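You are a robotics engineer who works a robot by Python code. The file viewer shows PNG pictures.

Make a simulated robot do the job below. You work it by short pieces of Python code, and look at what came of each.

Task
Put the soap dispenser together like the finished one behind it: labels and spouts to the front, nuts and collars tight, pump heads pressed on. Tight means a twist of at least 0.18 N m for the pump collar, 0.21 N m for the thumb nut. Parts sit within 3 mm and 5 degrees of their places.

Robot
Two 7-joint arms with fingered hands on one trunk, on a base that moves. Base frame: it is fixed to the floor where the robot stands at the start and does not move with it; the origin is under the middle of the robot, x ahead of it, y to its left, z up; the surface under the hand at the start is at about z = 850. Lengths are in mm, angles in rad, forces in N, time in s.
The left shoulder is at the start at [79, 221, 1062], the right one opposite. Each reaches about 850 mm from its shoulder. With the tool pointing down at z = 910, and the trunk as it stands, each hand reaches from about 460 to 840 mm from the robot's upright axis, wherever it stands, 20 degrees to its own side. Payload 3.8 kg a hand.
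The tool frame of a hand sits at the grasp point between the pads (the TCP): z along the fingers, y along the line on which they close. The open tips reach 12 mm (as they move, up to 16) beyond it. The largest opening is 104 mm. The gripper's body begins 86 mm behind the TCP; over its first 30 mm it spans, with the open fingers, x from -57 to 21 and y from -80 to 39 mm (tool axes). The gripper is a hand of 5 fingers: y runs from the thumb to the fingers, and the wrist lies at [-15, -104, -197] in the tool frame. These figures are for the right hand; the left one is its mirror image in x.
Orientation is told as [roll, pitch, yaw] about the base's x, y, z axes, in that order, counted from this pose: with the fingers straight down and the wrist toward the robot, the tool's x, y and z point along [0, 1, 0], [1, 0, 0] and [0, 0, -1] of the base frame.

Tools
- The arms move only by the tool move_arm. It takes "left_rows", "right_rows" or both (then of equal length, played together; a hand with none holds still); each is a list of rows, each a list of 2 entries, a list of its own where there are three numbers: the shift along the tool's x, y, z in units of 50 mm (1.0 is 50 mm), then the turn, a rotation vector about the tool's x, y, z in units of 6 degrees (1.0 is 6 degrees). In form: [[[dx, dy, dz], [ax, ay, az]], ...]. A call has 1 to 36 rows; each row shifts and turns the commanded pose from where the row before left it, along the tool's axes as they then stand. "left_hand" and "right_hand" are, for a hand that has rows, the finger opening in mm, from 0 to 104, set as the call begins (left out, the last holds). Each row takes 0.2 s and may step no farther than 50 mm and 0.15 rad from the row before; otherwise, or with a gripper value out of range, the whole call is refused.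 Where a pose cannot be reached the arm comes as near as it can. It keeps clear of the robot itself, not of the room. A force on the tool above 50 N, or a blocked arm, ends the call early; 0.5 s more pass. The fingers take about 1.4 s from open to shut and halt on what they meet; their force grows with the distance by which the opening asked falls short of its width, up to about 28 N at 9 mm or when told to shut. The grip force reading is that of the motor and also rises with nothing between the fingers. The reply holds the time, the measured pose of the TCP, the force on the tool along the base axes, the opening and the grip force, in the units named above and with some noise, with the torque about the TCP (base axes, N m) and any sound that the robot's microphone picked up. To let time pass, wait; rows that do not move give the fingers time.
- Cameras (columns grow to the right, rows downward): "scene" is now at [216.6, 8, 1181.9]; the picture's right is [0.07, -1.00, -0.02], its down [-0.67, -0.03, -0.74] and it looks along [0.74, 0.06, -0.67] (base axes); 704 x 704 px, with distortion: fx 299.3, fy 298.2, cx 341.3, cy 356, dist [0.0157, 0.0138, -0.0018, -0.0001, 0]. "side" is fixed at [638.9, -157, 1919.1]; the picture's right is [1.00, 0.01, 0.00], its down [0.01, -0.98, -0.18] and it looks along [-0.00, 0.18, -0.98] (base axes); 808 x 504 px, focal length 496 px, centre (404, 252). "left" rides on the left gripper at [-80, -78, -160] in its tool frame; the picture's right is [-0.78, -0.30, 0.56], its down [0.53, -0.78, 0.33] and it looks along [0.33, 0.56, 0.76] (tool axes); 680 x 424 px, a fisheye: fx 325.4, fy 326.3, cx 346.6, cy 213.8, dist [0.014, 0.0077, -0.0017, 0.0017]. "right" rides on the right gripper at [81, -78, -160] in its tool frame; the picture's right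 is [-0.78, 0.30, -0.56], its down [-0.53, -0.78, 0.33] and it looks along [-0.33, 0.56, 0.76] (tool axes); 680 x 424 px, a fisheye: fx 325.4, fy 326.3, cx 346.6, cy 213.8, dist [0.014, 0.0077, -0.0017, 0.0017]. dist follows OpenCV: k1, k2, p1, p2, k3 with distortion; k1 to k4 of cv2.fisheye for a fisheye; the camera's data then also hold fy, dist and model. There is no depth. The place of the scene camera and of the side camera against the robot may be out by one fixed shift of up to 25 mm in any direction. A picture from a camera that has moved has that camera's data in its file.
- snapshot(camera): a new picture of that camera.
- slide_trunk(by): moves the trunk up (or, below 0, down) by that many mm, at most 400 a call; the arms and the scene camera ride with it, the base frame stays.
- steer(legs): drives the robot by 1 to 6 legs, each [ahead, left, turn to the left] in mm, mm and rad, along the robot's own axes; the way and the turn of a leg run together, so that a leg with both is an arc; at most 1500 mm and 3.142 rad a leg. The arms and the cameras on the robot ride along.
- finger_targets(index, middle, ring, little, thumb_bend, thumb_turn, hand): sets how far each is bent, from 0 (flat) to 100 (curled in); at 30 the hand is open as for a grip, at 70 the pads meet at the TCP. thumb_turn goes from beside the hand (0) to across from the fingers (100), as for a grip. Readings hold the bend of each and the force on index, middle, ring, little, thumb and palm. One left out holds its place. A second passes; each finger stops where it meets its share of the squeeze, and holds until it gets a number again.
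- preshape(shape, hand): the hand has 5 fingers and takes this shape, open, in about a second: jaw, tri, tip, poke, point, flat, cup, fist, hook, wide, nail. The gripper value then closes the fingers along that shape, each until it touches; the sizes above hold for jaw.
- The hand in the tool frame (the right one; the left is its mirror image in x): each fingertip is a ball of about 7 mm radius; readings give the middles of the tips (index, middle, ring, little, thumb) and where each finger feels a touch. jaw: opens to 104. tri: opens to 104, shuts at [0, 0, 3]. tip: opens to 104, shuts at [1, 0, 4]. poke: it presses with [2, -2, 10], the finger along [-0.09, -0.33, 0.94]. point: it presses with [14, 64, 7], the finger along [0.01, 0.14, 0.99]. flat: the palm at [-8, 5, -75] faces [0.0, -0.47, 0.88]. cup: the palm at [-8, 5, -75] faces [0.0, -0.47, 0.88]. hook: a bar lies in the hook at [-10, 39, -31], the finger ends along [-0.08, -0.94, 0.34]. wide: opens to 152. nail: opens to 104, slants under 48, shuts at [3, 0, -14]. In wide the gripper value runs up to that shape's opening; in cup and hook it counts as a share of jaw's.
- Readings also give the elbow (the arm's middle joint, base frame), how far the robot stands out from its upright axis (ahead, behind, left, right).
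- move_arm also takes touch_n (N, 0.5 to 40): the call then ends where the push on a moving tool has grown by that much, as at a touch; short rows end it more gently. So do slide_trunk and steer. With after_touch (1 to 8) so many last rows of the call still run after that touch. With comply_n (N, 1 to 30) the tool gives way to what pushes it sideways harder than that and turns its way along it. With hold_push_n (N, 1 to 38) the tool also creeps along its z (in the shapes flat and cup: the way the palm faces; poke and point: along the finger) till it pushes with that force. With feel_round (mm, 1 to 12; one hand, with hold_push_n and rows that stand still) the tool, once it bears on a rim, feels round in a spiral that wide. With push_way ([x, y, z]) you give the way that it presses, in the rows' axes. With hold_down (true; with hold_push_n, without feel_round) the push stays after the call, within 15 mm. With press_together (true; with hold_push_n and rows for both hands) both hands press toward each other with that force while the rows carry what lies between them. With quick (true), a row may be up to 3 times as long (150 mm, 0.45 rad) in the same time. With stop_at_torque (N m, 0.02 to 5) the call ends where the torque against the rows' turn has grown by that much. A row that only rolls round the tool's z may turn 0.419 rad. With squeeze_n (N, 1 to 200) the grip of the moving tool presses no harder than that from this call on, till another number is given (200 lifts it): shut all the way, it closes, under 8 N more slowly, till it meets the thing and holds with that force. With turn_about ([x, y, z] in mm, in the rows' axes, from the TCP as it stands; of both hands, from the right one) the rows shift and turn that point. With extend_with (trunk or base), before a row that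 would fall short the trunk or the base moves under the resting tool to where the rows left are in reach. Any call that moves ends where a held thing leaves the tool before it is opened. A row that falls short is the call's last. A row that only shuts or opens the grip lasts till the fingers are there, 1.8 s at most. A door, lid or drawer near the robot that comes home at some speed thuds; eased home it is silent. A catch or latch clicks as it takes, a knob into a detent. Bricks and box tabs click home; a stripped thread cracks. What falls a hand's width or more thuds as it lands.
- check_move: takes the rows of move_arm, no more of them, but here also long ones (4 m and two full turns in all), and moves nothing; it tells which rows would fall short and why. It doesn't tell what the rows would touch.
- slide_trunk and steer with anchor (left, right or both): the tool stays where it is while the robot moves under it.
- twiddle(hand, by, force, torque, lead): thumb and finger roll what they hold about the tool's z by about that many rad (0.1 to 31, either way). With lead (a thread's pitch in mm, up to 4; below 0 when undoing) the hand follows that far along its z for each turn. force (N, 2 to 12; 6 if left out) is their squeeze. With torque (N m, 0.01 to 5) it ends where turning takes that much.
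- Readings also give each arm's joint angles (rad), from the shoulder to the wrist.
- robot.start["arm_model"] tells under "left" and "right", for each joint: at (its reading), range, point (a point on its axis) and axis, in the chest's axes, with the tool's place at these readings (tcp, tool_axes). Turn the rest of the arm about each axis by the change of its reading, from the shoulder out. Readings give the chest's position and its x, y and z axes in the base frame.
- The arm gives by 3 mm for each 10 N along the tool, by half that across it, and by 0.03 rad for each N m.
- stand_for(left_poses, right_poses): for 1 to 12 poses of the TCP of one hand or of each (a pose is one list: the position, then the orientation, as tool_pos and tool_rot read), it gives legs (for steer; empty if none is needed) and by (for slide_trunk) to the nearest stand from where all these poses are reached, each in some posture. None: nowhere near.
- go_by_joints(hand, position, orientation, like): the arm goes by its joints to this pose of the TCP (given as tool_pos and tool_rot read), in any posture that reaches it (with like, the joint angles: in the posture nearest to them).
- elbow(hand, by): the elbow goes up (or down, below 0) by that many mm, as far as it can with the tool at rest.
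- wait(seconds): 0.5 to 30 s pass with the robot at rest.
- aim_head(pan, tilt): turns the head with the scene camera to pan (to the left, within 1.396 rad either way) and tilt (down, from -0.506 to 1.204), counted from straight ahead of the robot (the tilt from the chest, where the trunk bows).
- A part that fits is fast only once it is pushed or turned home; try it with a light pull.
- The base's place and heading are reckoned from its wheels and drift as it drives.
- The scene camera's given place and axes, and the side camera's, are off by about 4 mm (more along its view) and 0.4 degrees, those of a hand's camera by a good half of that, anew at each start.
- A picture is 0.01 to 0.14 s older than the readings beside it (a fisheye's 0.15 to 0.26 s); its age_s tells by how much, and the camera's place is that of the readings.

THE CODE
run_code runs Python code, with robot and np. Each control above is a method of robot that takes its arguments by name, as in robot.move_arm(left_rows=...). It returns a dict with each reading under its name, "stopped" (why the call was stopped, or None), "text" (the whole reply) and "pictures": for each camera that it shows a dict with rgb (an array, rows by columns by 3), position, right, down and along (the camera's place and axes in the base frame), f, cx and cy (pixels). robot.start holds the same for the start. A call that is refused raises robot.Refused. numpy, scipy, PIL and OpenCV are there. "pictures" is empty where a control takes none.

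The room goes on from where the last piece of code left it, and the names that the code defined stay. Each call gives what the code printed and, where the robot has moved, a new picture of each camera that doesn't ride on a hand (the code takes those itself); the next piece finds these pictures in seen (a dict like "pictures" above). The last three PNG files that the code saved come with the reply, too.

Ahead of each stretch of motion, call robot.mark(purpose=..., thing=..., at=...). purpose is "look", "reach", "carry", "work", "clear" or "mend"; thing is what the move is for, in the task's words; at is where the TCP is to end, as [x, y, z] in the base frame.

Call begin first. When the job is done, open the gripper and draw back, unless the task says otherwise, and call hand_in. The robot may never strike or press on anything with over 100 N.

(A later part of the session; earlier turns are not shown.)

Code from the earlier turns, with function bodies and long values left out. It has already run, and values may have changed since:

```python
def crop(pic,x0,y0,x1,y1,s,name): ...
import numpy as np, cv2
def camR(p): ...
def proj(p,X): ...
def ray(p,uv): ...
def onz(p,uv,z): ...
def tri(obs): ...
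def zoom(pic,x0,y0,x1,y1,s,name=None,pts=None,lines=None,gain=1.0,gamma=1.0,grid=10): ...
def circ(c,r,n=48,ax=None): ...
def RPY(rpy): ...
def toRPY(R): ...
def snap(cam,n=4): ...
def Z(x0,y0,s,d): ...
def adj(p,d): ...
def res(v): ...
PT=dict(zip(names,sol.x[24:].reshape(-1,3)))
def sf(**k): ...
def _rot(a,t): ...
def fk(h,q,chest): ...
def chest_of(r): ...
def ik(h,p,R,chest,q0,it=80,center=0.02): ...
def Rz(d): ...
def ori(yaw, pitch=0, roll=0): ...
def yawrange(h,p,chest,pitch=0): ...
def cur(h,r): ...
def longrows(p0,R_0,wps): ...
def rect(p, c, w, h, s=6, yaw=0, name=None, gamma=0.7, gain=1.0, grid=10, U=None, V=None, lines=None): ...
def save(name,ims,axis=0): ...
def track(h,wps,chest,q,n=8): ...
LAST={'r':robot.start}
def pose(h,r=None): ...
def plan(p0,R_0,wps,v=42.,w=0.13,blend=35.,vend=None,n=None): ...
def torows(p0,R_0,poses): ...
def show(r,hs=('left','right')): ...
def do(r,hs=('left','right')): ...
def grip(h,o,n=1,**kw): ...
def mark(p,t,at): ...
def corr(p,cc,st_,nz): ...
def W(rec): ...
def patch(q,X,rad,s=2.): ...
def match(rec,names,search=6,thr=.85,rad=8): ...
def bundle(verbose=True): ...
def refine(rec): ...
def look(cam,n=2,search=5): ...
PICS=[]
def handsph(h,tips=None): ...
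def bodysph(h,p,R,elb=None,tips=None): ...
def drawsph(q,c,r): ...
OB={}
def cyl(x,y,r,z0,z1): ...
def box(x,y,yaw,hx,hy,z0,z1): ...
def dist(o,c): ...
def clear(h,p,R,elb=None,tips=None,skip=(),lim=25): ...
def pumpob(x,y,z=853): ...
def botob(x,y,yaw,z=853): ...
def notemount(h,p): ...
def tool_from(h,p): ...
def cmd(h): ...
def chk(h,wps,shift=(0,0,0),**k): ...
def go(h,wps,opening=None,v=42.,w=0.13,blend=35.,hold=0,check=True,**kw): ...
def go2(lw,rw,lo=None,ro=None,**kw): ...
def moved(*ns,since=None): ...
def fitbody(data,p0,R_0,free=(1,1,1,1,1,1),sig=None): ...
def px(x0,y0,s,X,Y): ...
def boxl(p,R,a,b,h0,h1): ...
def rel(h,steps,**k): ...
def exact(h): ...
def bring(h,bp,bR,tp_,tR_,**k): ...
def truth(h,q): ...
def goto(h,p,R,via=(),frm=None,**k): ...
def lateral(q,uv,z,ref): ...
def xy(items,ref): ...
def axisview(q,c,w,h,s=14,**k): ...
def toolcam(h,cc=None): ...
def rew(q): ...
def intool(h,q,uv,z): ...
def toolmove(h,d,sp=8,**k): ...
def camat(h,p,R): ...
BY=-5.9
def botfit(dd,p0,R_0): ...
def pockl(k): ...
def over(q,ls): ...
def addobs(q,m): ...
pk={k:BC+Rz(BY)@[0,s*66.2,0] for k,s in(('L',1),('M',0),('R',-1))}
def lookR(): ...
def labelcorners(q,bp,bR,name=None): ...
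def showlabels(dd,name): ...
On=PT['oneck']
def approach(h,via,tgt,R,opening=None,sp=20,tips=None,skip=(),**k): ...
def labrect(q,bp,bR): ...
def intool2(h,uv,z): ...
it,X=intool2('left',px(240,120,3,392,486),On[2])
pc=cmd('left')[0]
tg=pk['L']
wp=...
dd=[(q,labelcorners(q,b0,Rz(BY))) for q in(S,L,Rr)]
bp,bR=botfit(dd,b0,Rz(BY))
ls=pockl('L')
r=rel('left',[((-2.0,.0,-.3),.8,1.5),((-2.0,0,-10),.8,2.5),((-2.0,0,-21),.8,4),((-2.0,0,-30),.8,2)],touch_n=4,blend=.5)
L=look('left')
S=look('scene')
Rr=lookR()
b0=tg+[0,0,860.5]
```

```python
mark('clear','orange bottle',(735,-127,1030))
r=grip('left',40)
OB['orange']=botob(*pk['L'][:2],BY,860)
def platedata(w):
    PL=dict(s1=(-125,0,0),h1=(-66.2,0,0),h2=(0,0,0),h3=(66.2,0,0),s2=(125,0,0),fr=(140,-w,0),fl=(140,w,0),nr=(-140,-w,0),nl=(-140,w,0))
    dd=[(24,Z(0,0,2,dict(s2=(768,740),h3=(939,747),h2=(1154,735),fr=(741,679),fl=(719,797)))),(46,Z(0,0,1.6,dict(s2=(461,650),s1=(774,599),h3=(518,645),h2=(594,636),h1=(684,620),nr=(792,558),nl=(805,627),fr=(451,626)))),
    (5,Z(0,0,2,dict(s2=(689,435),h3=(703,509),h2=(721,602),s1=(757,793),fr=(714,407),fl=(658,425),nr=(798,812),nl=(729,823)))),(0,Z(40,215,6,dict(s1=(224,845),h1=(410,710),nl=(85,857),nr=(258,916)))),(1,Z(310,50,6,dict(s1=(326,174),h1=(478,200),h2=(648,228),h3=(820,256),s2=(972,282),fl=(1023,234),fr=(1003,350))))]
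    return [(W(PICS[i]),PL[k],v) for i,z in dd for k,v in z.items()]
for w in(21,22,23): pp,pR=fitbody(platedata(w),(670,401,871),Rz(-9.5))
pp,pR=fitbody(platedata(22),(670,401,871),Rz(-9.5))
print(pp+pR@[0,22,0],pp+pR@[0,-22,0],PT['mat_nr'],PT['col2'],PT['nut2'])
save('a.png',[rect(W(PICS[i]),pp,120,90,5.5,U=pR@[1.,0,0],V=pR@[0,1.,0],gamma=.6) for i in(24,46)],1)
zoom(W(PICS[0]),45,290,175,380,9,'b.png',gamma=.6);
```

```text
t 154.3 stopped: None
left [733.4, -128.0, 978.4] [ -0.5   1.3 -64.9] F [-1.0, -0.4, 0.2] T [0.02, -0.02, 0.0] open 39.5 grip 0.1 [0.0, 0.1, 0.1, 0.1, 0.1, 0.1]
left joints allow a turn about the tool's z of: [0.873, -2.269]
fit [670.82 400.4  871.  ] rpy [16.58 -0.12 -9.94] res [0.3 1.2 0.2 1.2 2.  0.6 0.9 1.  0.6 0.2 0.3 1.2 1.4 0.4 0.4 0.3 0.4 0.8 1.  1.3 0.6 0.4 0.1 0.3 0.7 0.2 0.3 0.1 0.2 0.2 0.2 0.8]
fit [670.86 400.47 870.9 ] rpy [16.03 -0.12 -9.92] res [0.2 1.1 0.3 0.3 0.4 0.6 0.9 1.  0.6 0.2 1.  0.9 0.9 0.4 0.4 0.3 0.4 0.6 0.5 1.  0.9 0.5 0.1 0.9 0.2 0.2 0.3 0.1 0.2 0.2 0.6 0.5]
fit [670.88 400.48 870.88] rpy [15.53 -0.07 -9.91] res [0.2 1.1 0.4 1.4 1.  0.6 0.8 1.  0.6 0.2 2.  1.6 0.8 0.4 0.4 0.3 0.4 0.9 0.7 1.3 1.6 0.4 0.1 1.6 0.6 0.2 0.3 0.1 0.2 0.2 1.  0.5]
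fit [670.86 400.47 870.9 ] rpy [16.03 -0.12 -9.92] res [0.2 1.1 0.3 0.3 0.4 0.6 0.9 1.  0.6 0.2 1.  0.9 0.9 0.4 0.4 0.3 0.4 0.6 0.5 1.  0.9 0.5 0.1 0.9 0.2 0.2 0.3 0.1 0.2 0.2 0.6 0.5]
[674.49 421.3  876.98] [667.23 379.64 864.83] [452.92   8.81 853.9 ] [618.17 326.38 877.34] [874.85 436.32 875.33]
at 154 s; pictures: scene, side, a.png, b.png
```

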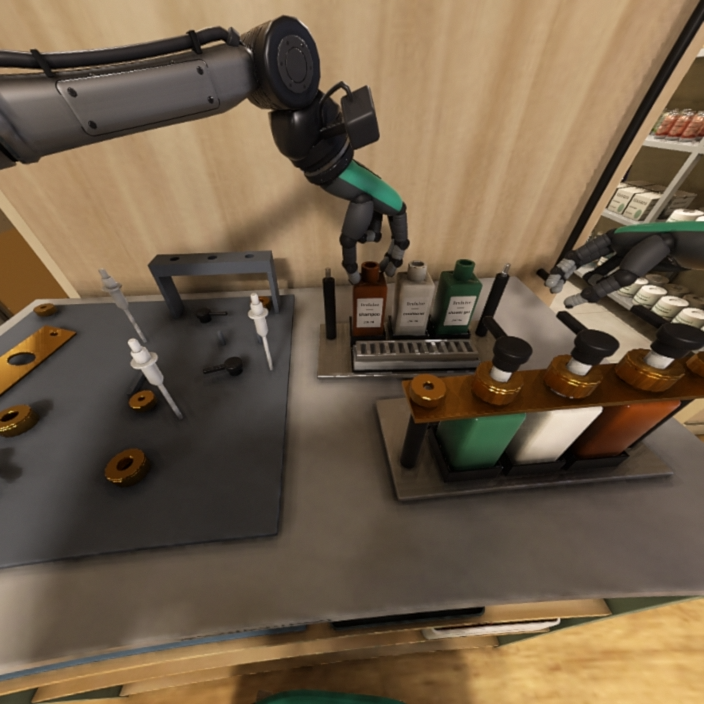

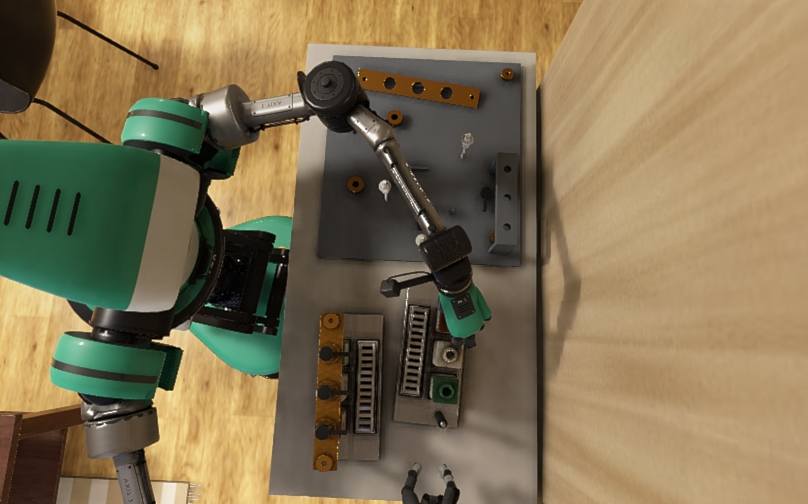

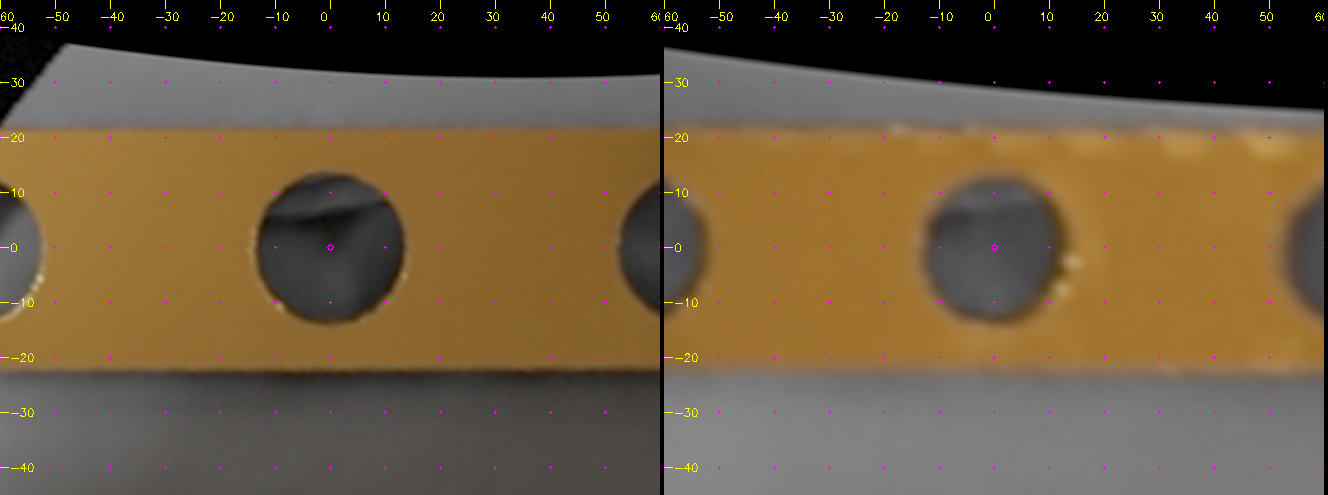

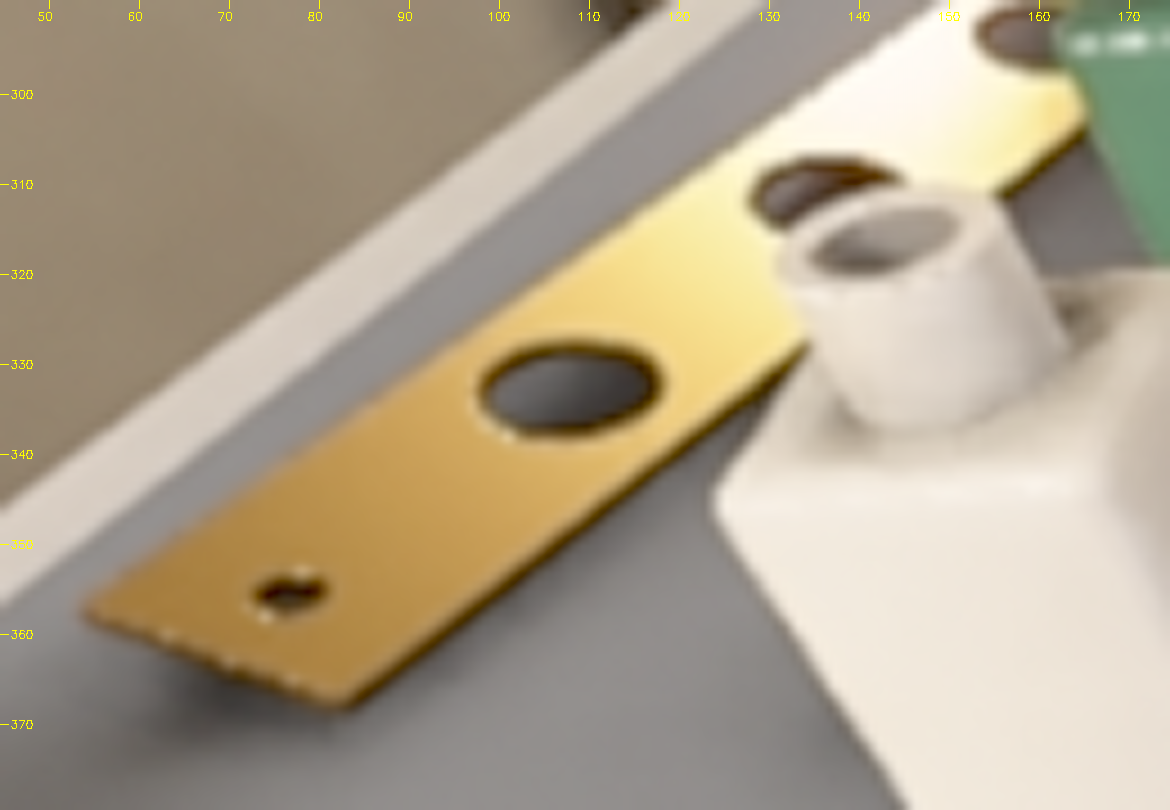

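```python
import os
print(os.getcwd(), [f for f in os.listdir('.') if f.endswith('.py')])
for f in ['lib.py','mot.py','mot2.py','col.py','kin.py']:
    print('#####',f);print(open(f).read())
print(LAST['r']['text'])
qs=look('scene');qd=look('side')
save('a.png',[qs['rgb']]);save('b.png',[qd['rgb']])
```

```text
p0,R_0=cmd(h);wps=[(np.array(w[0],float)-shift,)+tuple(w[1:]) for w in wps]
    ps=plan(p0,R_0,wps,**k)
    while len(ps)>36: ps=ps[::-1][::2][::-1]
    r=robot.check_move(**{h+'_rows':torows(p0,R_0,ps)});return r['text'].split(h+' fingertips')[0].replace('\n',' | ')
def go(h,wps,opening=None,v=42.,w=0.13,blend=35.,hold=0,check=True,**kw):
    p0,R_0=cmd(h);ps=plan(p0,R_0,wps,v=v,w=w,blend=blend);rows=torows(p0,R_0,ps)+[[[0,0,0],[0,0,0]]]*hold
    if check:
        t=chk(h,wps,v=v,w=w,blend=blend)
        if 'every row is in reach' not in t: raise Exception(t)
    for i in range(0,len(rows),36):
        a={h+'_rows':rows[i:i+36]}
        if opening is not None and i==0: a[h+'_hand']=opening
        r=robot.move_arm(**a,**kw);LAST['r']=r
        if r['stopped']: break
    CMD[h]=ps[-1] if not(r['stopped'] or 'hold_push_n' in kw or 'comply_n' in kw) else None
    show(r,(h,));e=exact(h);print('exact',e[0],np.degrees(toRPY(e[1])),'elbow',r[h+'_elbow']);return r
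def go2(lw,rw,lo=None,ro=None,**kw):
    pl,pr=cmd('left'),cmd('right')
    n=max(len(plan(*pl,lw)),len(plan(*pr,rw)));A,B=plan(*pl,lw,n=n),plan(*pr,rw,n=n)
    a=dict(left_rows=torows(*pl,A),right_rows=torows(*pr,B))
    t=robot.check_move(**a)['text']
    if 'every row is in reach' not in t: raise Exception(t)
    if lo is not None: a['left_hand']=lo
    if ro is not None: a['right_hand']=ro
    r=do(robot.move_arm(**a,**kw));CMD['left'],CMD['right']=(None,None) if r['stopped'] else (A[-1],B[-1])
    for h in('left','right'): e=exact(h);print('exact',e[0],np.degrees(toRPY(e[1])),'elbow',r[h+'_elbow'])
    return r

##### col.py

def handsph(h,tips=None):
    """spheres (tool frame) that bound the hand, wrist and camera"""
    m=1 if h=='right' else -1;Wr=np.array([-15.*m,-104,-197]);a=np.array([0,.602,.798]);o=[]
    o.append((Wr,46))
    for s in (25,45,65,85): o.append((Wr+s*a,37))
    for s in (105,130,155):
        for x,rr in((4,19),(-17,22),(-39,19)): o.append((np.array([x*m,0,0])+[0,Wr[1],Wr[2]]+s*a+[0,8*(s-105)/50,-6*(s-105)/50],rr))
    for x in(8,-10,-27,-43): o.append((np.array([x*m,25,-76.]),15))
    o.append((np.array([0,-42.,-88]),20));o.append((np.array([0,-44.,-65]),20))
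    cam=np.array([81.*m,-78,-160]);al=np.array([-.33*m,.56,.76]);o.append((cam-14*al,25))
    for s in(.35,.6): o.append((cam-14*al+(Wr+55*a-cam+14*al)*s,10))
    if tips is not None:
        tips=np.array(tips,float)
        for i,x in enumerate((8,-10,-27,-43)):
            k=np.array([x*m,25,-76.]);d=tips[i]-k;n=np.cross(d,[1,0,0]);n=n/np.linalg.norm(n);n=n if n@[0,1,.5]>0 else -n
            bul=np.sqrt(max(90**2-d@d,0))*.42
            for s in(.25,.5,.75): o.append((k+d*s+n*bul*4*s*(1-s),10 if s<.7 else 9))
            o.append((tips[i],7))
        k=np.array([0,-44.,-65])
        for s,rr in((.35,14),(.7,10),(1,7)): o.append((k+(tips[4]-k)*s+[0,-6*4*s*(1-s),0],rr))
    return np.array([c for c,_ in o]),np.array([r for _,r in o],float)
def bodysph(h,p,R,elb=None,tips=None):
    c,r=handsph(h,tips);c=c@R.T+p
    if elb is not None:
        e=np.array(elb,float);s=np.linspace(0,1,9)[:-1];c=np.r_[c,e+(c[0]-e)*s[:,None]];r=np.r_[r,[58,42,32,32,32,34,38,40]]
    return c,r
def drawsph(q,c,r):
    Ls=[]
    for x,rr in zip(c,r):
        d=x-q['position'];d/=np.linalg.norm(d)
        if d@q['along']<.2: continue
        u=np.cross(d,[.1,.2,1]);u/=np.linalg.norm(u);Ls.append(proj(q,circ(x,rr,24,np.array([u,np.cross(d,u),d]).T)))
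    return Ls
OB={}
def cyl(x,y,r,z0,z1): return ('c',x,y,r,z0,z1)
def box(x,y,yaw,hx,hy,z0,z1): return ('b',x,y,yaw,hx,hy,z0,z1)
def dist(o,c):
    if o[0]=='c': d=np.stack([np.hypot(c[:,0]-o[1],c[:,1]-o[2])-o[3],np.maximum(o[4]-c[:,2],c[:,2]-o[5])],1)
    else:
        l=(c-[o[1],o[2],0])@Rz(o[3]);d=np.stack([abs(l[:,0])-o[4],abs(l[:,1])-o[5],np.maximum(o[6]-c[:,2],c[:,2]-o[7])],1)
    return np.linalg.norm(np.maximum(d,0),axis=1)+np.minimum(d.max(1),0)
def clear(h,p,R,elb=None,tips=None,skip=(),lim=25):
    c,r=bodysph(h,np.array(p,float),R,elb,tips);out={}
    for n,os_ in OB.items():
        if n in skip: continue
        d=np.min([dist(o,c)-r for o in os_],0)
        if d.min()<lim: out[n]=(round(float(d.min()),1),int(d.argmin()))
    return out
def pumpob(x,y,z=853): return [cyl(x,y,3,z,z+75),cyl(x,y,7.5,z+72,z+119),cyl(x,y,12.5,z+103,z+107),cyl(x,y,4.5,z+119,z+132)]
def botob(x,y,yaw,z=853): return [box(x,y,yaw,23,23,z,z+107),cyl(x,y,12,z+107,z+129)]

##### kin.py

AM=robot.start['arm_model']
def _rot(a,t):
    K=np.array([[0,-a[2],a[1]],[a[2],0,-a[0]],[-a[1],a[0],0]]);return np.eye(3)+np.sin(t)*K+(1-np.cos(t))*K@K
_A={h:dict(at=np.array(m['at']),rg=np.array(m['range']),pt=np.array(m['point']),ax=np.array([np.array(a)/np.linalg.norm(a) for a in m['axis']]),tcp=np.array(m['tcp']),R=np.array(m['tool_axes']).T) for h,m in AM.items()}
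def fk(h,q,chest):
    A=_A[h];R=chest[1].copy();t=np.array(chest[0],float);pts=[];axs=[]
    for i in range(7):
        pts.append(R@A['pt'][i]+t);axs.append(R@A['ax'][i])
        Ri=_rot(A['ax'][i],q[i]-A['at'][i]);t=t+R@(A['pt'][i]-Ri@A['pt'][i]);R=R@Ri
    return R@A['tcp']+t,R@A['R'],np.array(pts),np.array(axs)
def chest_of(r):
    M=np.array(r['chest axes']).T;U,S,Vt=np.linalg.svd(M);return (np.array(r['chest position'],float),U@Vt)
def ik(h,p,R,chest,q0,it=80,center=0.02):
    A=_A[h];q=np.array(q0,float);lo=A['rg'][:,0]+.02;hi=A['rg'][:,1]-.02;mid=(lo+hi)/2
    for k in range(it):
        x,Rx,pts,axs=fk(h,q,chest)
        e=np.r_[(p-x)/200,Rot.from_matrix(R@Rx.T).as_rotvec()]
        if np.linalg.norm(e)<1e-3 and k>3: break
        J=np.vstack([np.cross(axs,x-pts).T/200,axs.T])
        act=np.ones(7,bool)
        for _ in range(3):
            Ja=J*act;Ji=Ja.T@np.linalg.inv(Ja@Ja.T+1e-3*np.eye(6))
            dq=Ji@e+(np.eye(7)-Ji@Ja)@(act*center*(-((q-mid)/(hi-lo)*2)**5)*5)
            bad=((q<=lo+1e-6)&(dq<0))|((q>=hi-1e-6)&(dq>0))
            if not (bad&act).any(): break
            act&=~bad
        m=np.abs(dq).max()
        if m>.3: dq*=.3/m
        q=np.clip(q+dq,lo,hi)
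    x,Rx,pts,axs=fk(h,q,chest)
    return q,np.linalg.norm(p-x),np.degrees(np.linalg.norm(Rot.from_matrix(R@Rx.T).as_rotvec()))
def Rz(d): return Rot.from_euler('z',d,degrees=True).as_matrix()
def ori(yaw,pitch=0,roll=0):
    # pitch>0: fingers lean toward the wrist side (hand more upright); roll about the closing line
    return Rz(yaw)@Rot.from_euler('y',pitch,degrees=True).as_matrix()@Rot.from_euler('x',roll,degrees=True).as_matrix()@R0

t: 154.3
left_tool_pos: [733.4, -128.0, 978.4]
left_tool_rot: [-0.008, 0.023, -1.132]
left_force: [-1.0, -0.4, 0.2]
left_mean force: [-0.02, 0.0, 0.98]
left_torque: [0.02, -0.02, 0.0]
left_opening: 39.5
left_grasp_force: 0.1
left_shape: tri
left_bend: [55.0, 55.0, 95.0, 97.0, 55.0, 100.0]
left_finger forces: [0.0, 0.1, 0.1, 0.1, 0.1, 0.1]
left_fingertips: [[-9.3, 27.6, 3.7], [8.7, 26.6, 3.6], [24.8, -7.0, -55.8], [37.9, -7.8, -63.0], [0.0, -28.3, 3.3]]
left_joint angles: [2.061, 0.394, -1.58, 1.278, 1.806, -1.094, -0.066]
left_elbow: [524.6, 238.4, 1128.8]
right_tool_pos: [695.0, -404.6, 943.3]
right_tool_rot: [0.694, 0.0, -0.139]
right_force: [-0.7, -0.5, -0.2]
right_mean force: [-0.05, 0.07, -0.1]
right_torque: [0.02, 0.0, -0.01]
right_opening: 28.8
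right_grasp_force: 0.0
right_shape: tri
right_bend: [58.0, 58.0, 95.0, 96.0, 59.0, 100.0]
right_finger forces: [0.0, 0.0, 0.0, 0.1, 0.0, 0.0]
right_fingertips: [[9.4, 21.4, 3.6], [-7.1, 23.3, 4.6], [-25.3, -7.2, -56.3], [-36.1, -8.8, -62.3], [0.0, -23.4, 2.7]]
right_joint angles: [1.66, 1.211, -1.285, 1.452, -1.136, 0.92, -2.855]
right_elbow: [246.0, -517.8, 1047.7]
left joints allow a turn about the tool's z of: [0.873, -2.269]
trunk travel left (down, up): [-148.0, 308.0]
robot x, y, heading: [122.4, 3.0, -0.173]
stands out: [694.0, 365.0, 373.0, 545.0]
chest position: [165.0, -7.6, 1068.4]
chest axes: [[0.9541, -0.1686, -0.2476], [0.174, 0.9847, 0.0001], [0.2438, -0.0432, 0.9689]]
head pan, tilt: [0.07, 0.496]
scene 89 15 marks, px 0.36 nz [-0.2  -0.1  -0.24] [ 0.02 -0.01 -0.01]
at 154 s; pictures: a.png, b.png
```

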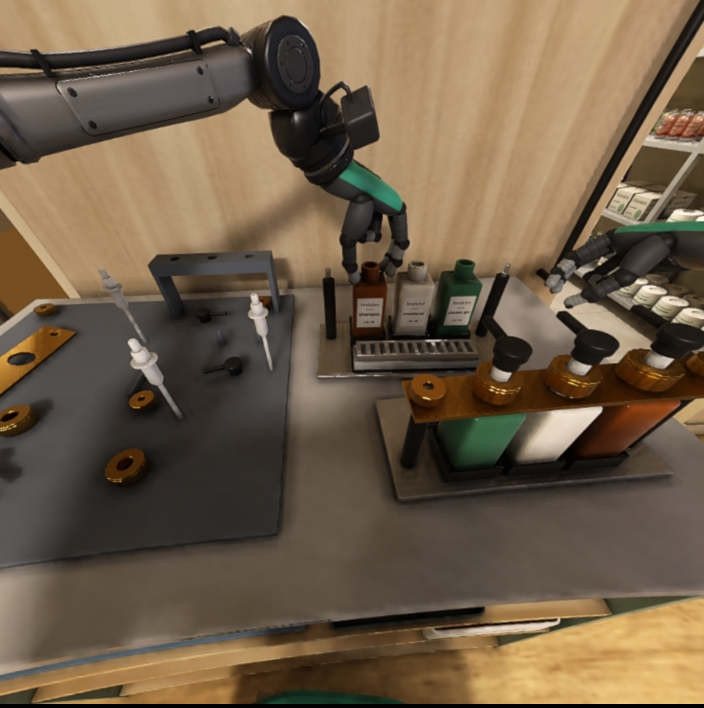

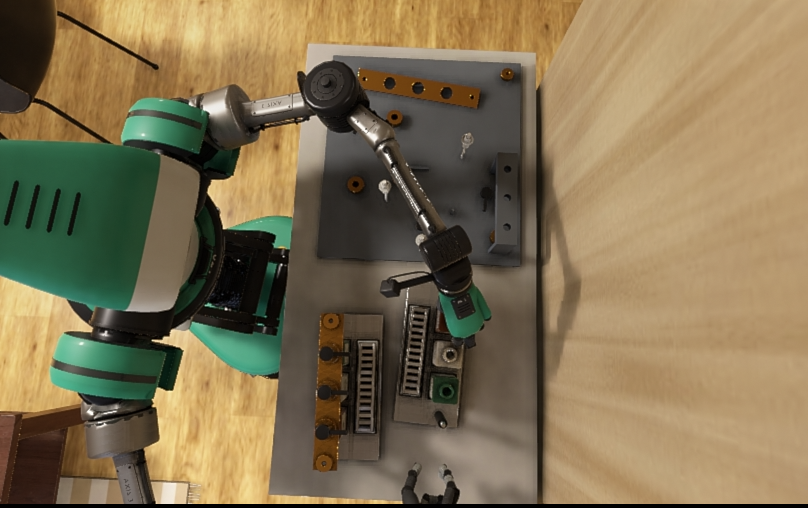

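```python
print(len(PICS))
ims=[]
for i in (24,46,5,0):
    q=W(PICS[i]);print(i,PICS[i]['cam'],q['position'])
    ims.append(rect(q,pp,320,120,3.5,U=pR[:,0],V=pR[:,1]))
save('a.png',ims)
q=W(PICS[46]);save('b.png',[q['rgb'],W(PICS[24])['rgb']])
```

```text
91
24 left [ 685.14  373.11 1078.1 ]
46 left [ 479.54  415.56 1189.62]
5 left [ 535.63  215.77 1232.03]
0 scene [ 225.32   -6.9  1178.43]
at 154 s; pictures: a.png, b.png
```

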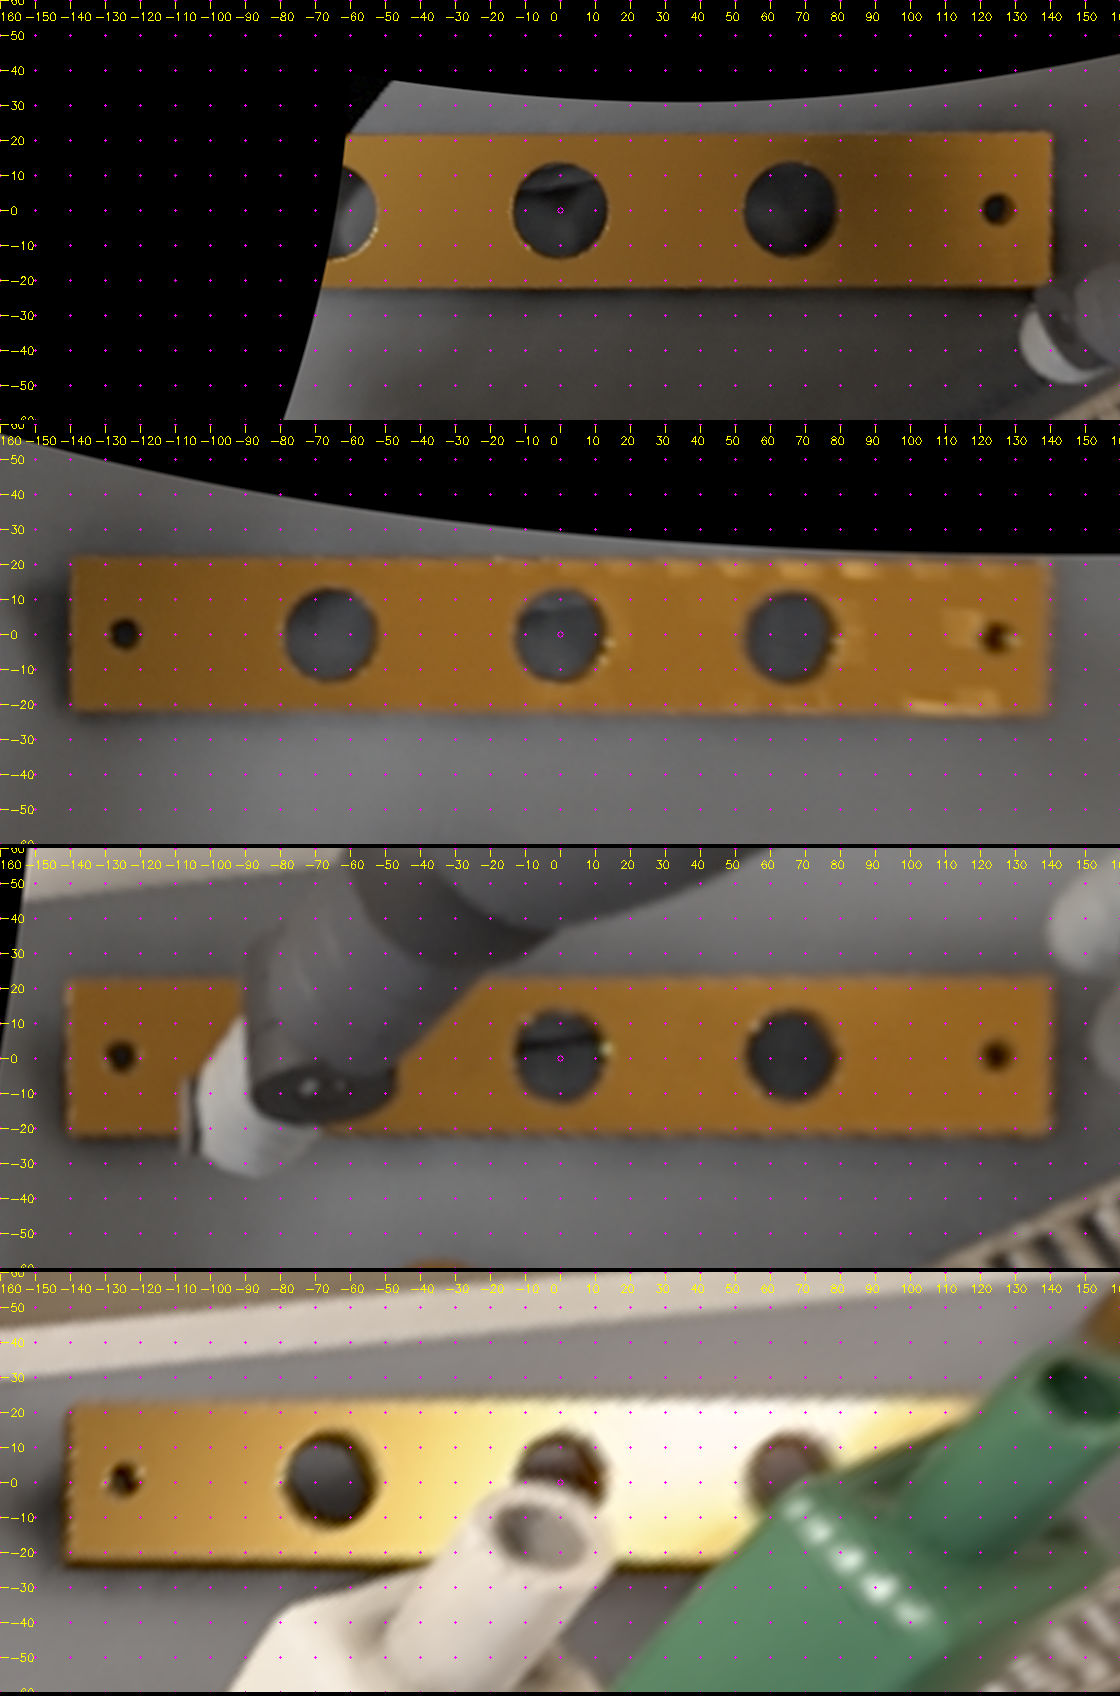

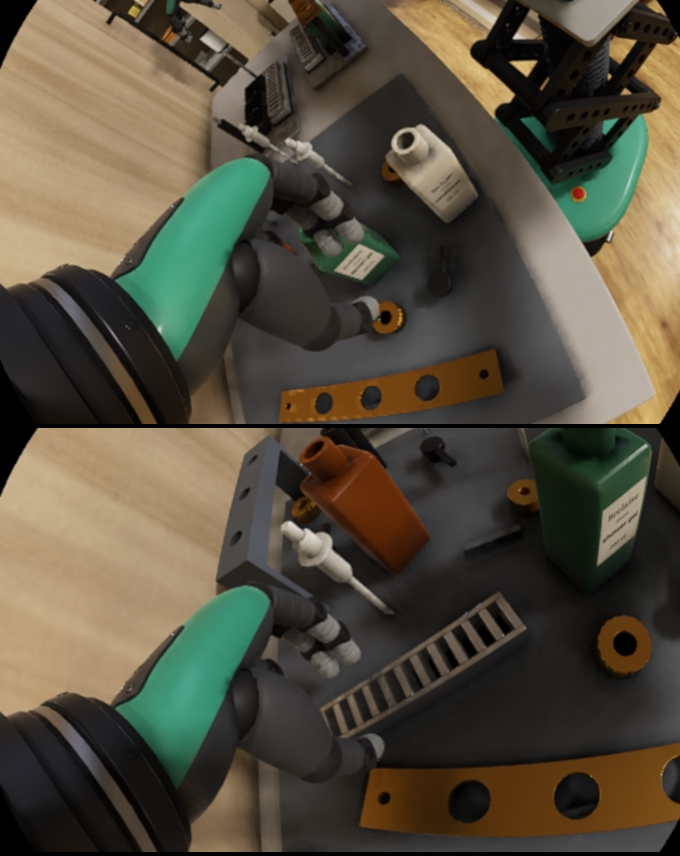

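```python
np.set_printoptions(precision=2,suppress=True)
Rg=ori(-99.9,13)
print(Rg, pR)
hov=pp+np.array([0,0,0])-Rg[:,2]*45
wp=[((733.4,-128,1040),None,25),((700,250,1045),ori(-90,5)),(hov+[0,-8,50],Rg),(hov,Rg,25)]
print(chk('left',wp))
print(chk('left',wp+[(pp,Rg),(pp+[0,0,160],ori(-99.9)),((700,100,1060),ori(-50)),((729.4,-192,1040),ori(-5.9)),((729.4,-192,970),ori(-5.9))]))
tips=LAST['r']['left_fingertips']
m={}
for p,Rq in plan(*cmd('left'),wp):
    for n,v in clear('left',p,Rq,None,tips,lim=30).items(): m[n]=min(m.get(n,v),v)
print(m)
```

```text
[[ 0.99 -0.17  0.04]
 [-0.17 -0.96  0.22]
 [ 0.   -0.22 -0.97]] [[ 0.99  0.16 -0.05]
 [-0.17  0.95 -0.27]
 [ 0.    0.28  0.96]]
every row is in reach | 
every row is in reach | 
{'rodL': (28.4, 40), 'white': (10.3, 25), 'orange': (7.5, 30)}
at 154 s; pictures: scene, side
```

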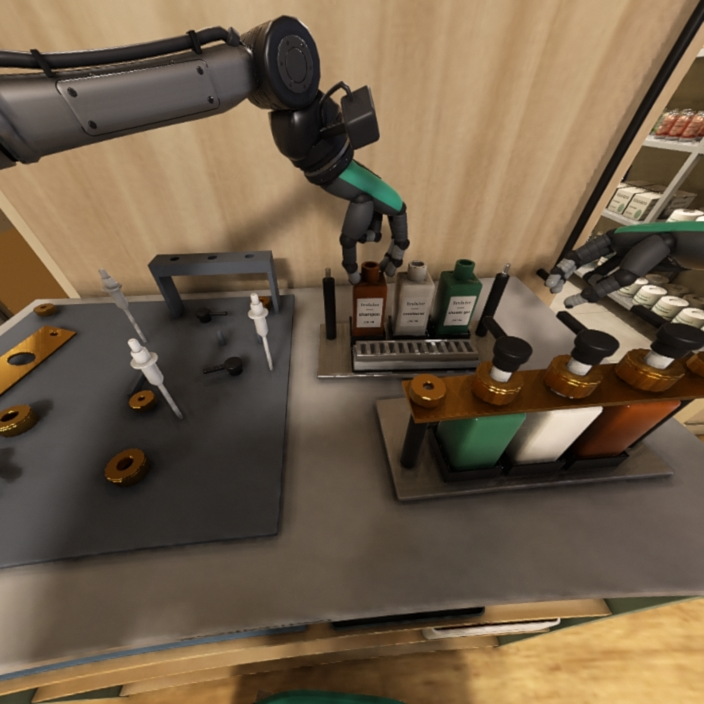

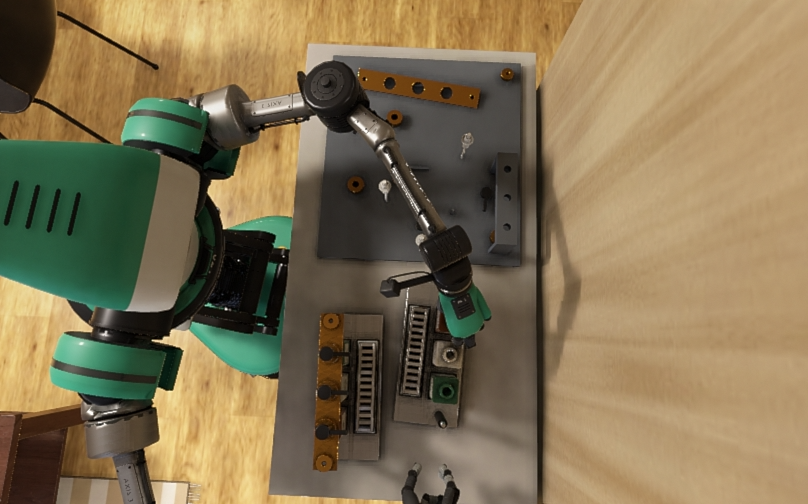

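```python
hov=pp-Rg[:,2]*80
mark('reach','top plate',pp)
r=go('left',[((733.4,-128,1042),None,25),((705,260,1045),ori(-90,5)),(hov+[0,-6,45],Rg),(hov,Rg,30)])
r=do(robot.preshape(shape='nail',hand='left'),('left',))
print(r['text'])
ql=look('left');save('a.png',[zoom(ql,0,0,680,424,2)])
```

```text
t 158.6 stopped: None
left [666.4, 383.7, 948.4] [  0.2  13.1 -99.8] F [-0.6, 0.4, 0.3] T [-0.01, -0.01, 0.0] open 39.5 grip 0.0 [0.1, 0.0, 0.1, 0.0, 0.1, 0.0]
left joints allow a turn about the tool's z of: [0.349, -2.793]
exact [666.7  383.63 948.58] [  0.15  13.16 -99.8 ] elbow [371.0, 462.8, 1074.6]
t 159.5 stopped: None
left [666.6, 383.7, 948.6] [  0.2  13.1 -99.8] F [0.0, -0.7, -0.2] T [0.03, 0.01, 0.0] open 89.5 grip 0.1 [0.0, 0.1, 0.0, 0.0, 0.0, 0.0]
t: 159.5
left_tool_pos: [666.6, 383.7, 948.6]
left_tool_rot: [0.003, 0.228, -1.741]
left_force: [0.0, -0.7, -0.2]
left_torque: [0.03, 0.01, 0.0]
left_opening: 89.5
left_grasp_force: 0.1
left_shape: nail
left_bend: [32.0, 91.0, 95.0, 96.0, 35.0, 98.0]
left_finger forces: [0.0, 0.1, 0.0, 0.0, 0.0, 0.0]
left_fingertips: [[-1.0, 58.0, 1.5], [9.4, -3.7, -44.3], [24.8, -7.0, -55.8], [36.6, -8.5, -62.6], [0.3, -59.4, 1.3]]
left_joint angles: [1.894, 1.365, -1.367, 1.374, 1.962, -1.82, -1.449]
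left_elbow: [371.0, 462.8, 1074.6]
right_tool_pos: [695.0, -404.4, 943.3]
right_tool_rot: [0.694, 0.0, -0.139]
right_force: [-0.6, 0.0, -0.2]
right_torque: [0.01, -0.02, -0.01]
right_opening: 28.8
right_grasp_force: 0.0
right_shape: tri
right_bend: [58.0, 58.0, 95.0, 96.0, 59.0, 100.0]
right_finger forces: [0.0, 0.1, 0.0, 0.0, 0.0, 0.1]
right_fingertips: [[9.4, 21.4, 3.6], [-7.1, 23.3, 4.6], [-25.3, -7.2, -56.3], [-36.1, -8.8, -62.3], [0.0, -23.4, 2.7]]
right_joint angles: [1.649, 1.206, -1.29, 1.445, -1.133, 0.913, -2.862]
right_elbow: [244.2, -511.9, 1047.0]
trunk travel left (down, up): [-148.0, 308.0]
robot x, y, heading: [122.4, 3.0, -0.173]
stands out: [694.0, 365.0, 581.0, 545.0]
chest position: [164.0, -6.4, 1072.1]
chest axes: [[0.9555, -0.1689, -0.2419], [0.174, 0.9847, 0.0], [0.2382, -0.0421, 0.9703]]
head pan, tilt: [0.07, 0.496]
left 91 7 marks, px 0.32 nz [-0.23  0.91  0.96] [-0.07 -0.02  0.03]
at 160 s; pictures: scene, side, a.png
```

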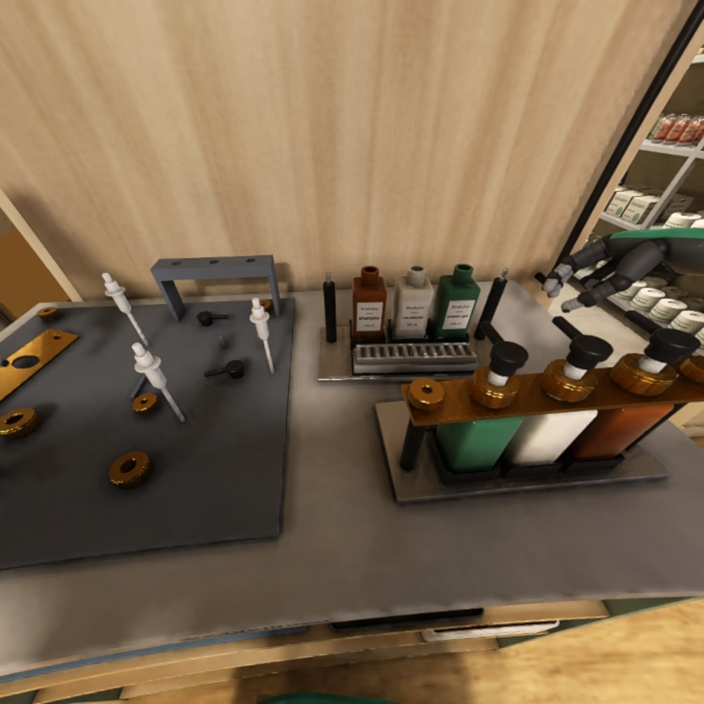

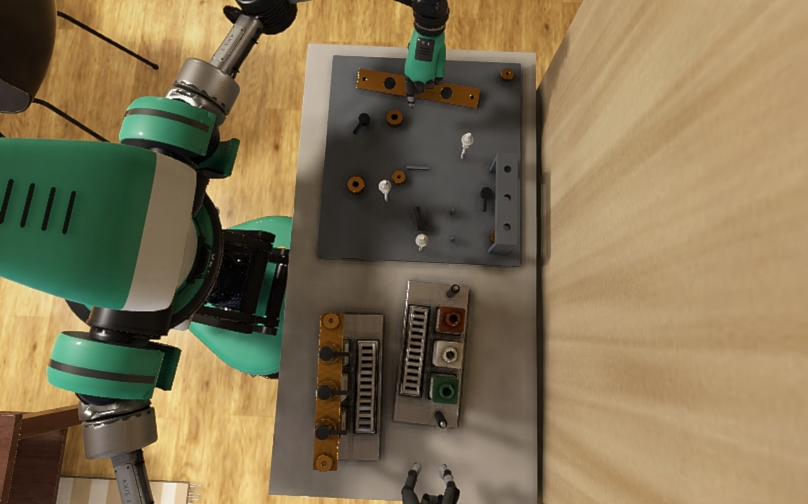

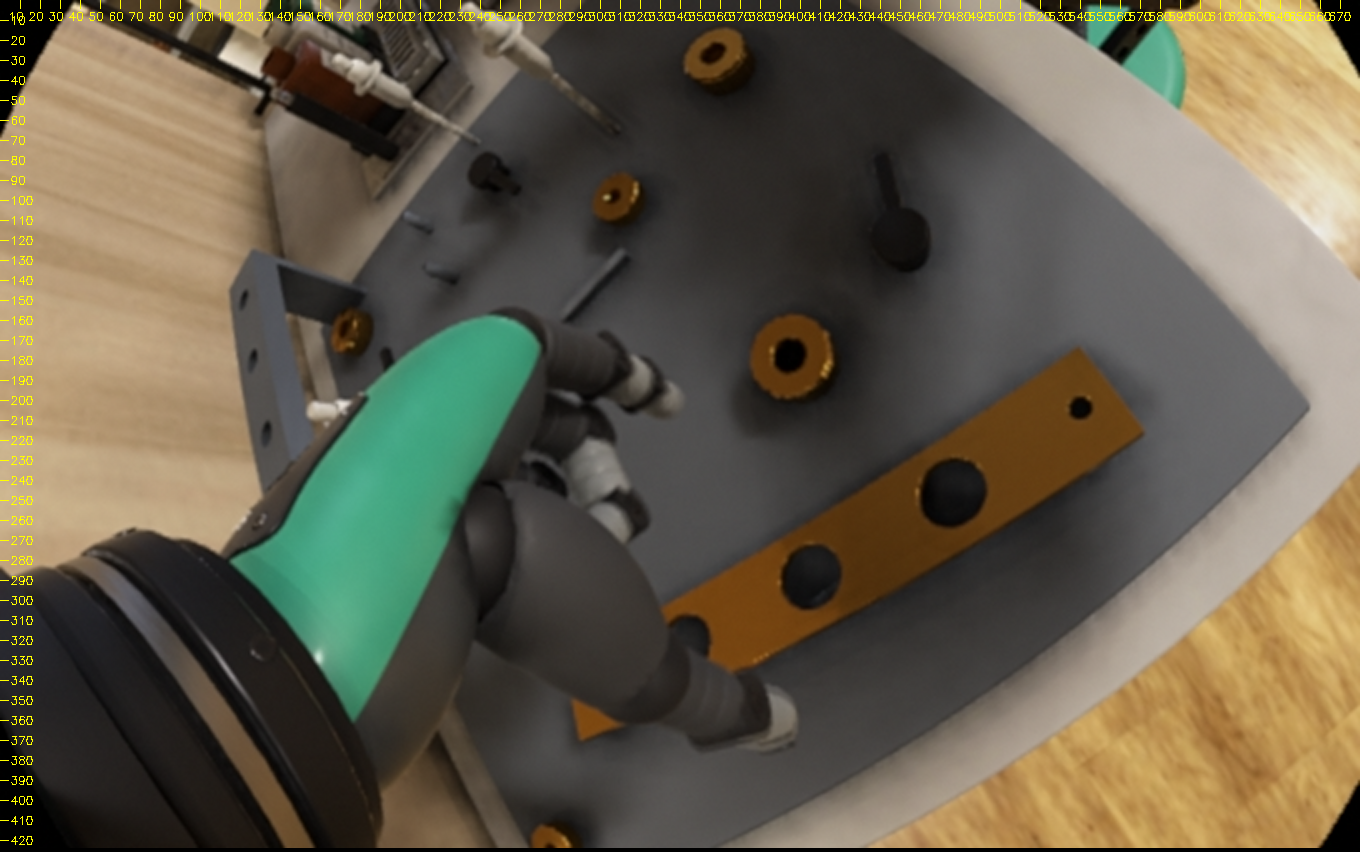

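```python
def platel(p,R,th=4):
    L=boxl(p,R,140,22,0,-th)
    for x,r_ in((-125,4),(-66.2,13.5),(0,13.5),(66.2,13.5),(125,4)): L.append(circ(p+R@[x,0,0],r_,48,R))
    return L
save('a.png',[zoom(ql,370,160,590,320,6,lines=over(ql,platel(pp,pR)))])
r=go('left',[(pp-Rg[:,2]*28,Rg,15)],opening=50)
print(r['left_fingertips'],r['left_bend'],r['left_opening'])
ql=look('left');save('b.png',[zoom(ql,260,130,640,400,3.5,lines=over(ql,platel(pp,pR)))])
```

```text
t 161.4 stopped: None
left [669.8, 395.6, 900.3] [  0.1  13.1 -99.8] F [-0.3, 0.4, -0.1] T [-0.01, -0.03, 0.03] open 51.9 grip 0.1 [0.1, 0.0, 0.0, 0.0, 0.1, 0.0]
left joints allow a turn about the tool's z of: [1.571, -3.142]
exact [670.91 395.77 900.47] [  0.14  13.07 -99.77] elbow [367.1, 472.8, 1070.2]
[[-0.3, 29.1, -11.3], [8.3, -4.0, -48.0], [24.8, -7.0, -55.8], [36.0, -8.0, -62.9], [-0.2, -29.8, -13.2]] [59.0, 94.0, 96.0, 97.0, 39.0, 100.0] 51.9
left 92 5 marks, px 0.68 nz [-1.09  0.21  1.46] [-0.04  0.03  0.04]
at 161 s; pictures: scene, side, a.png, b.png
```

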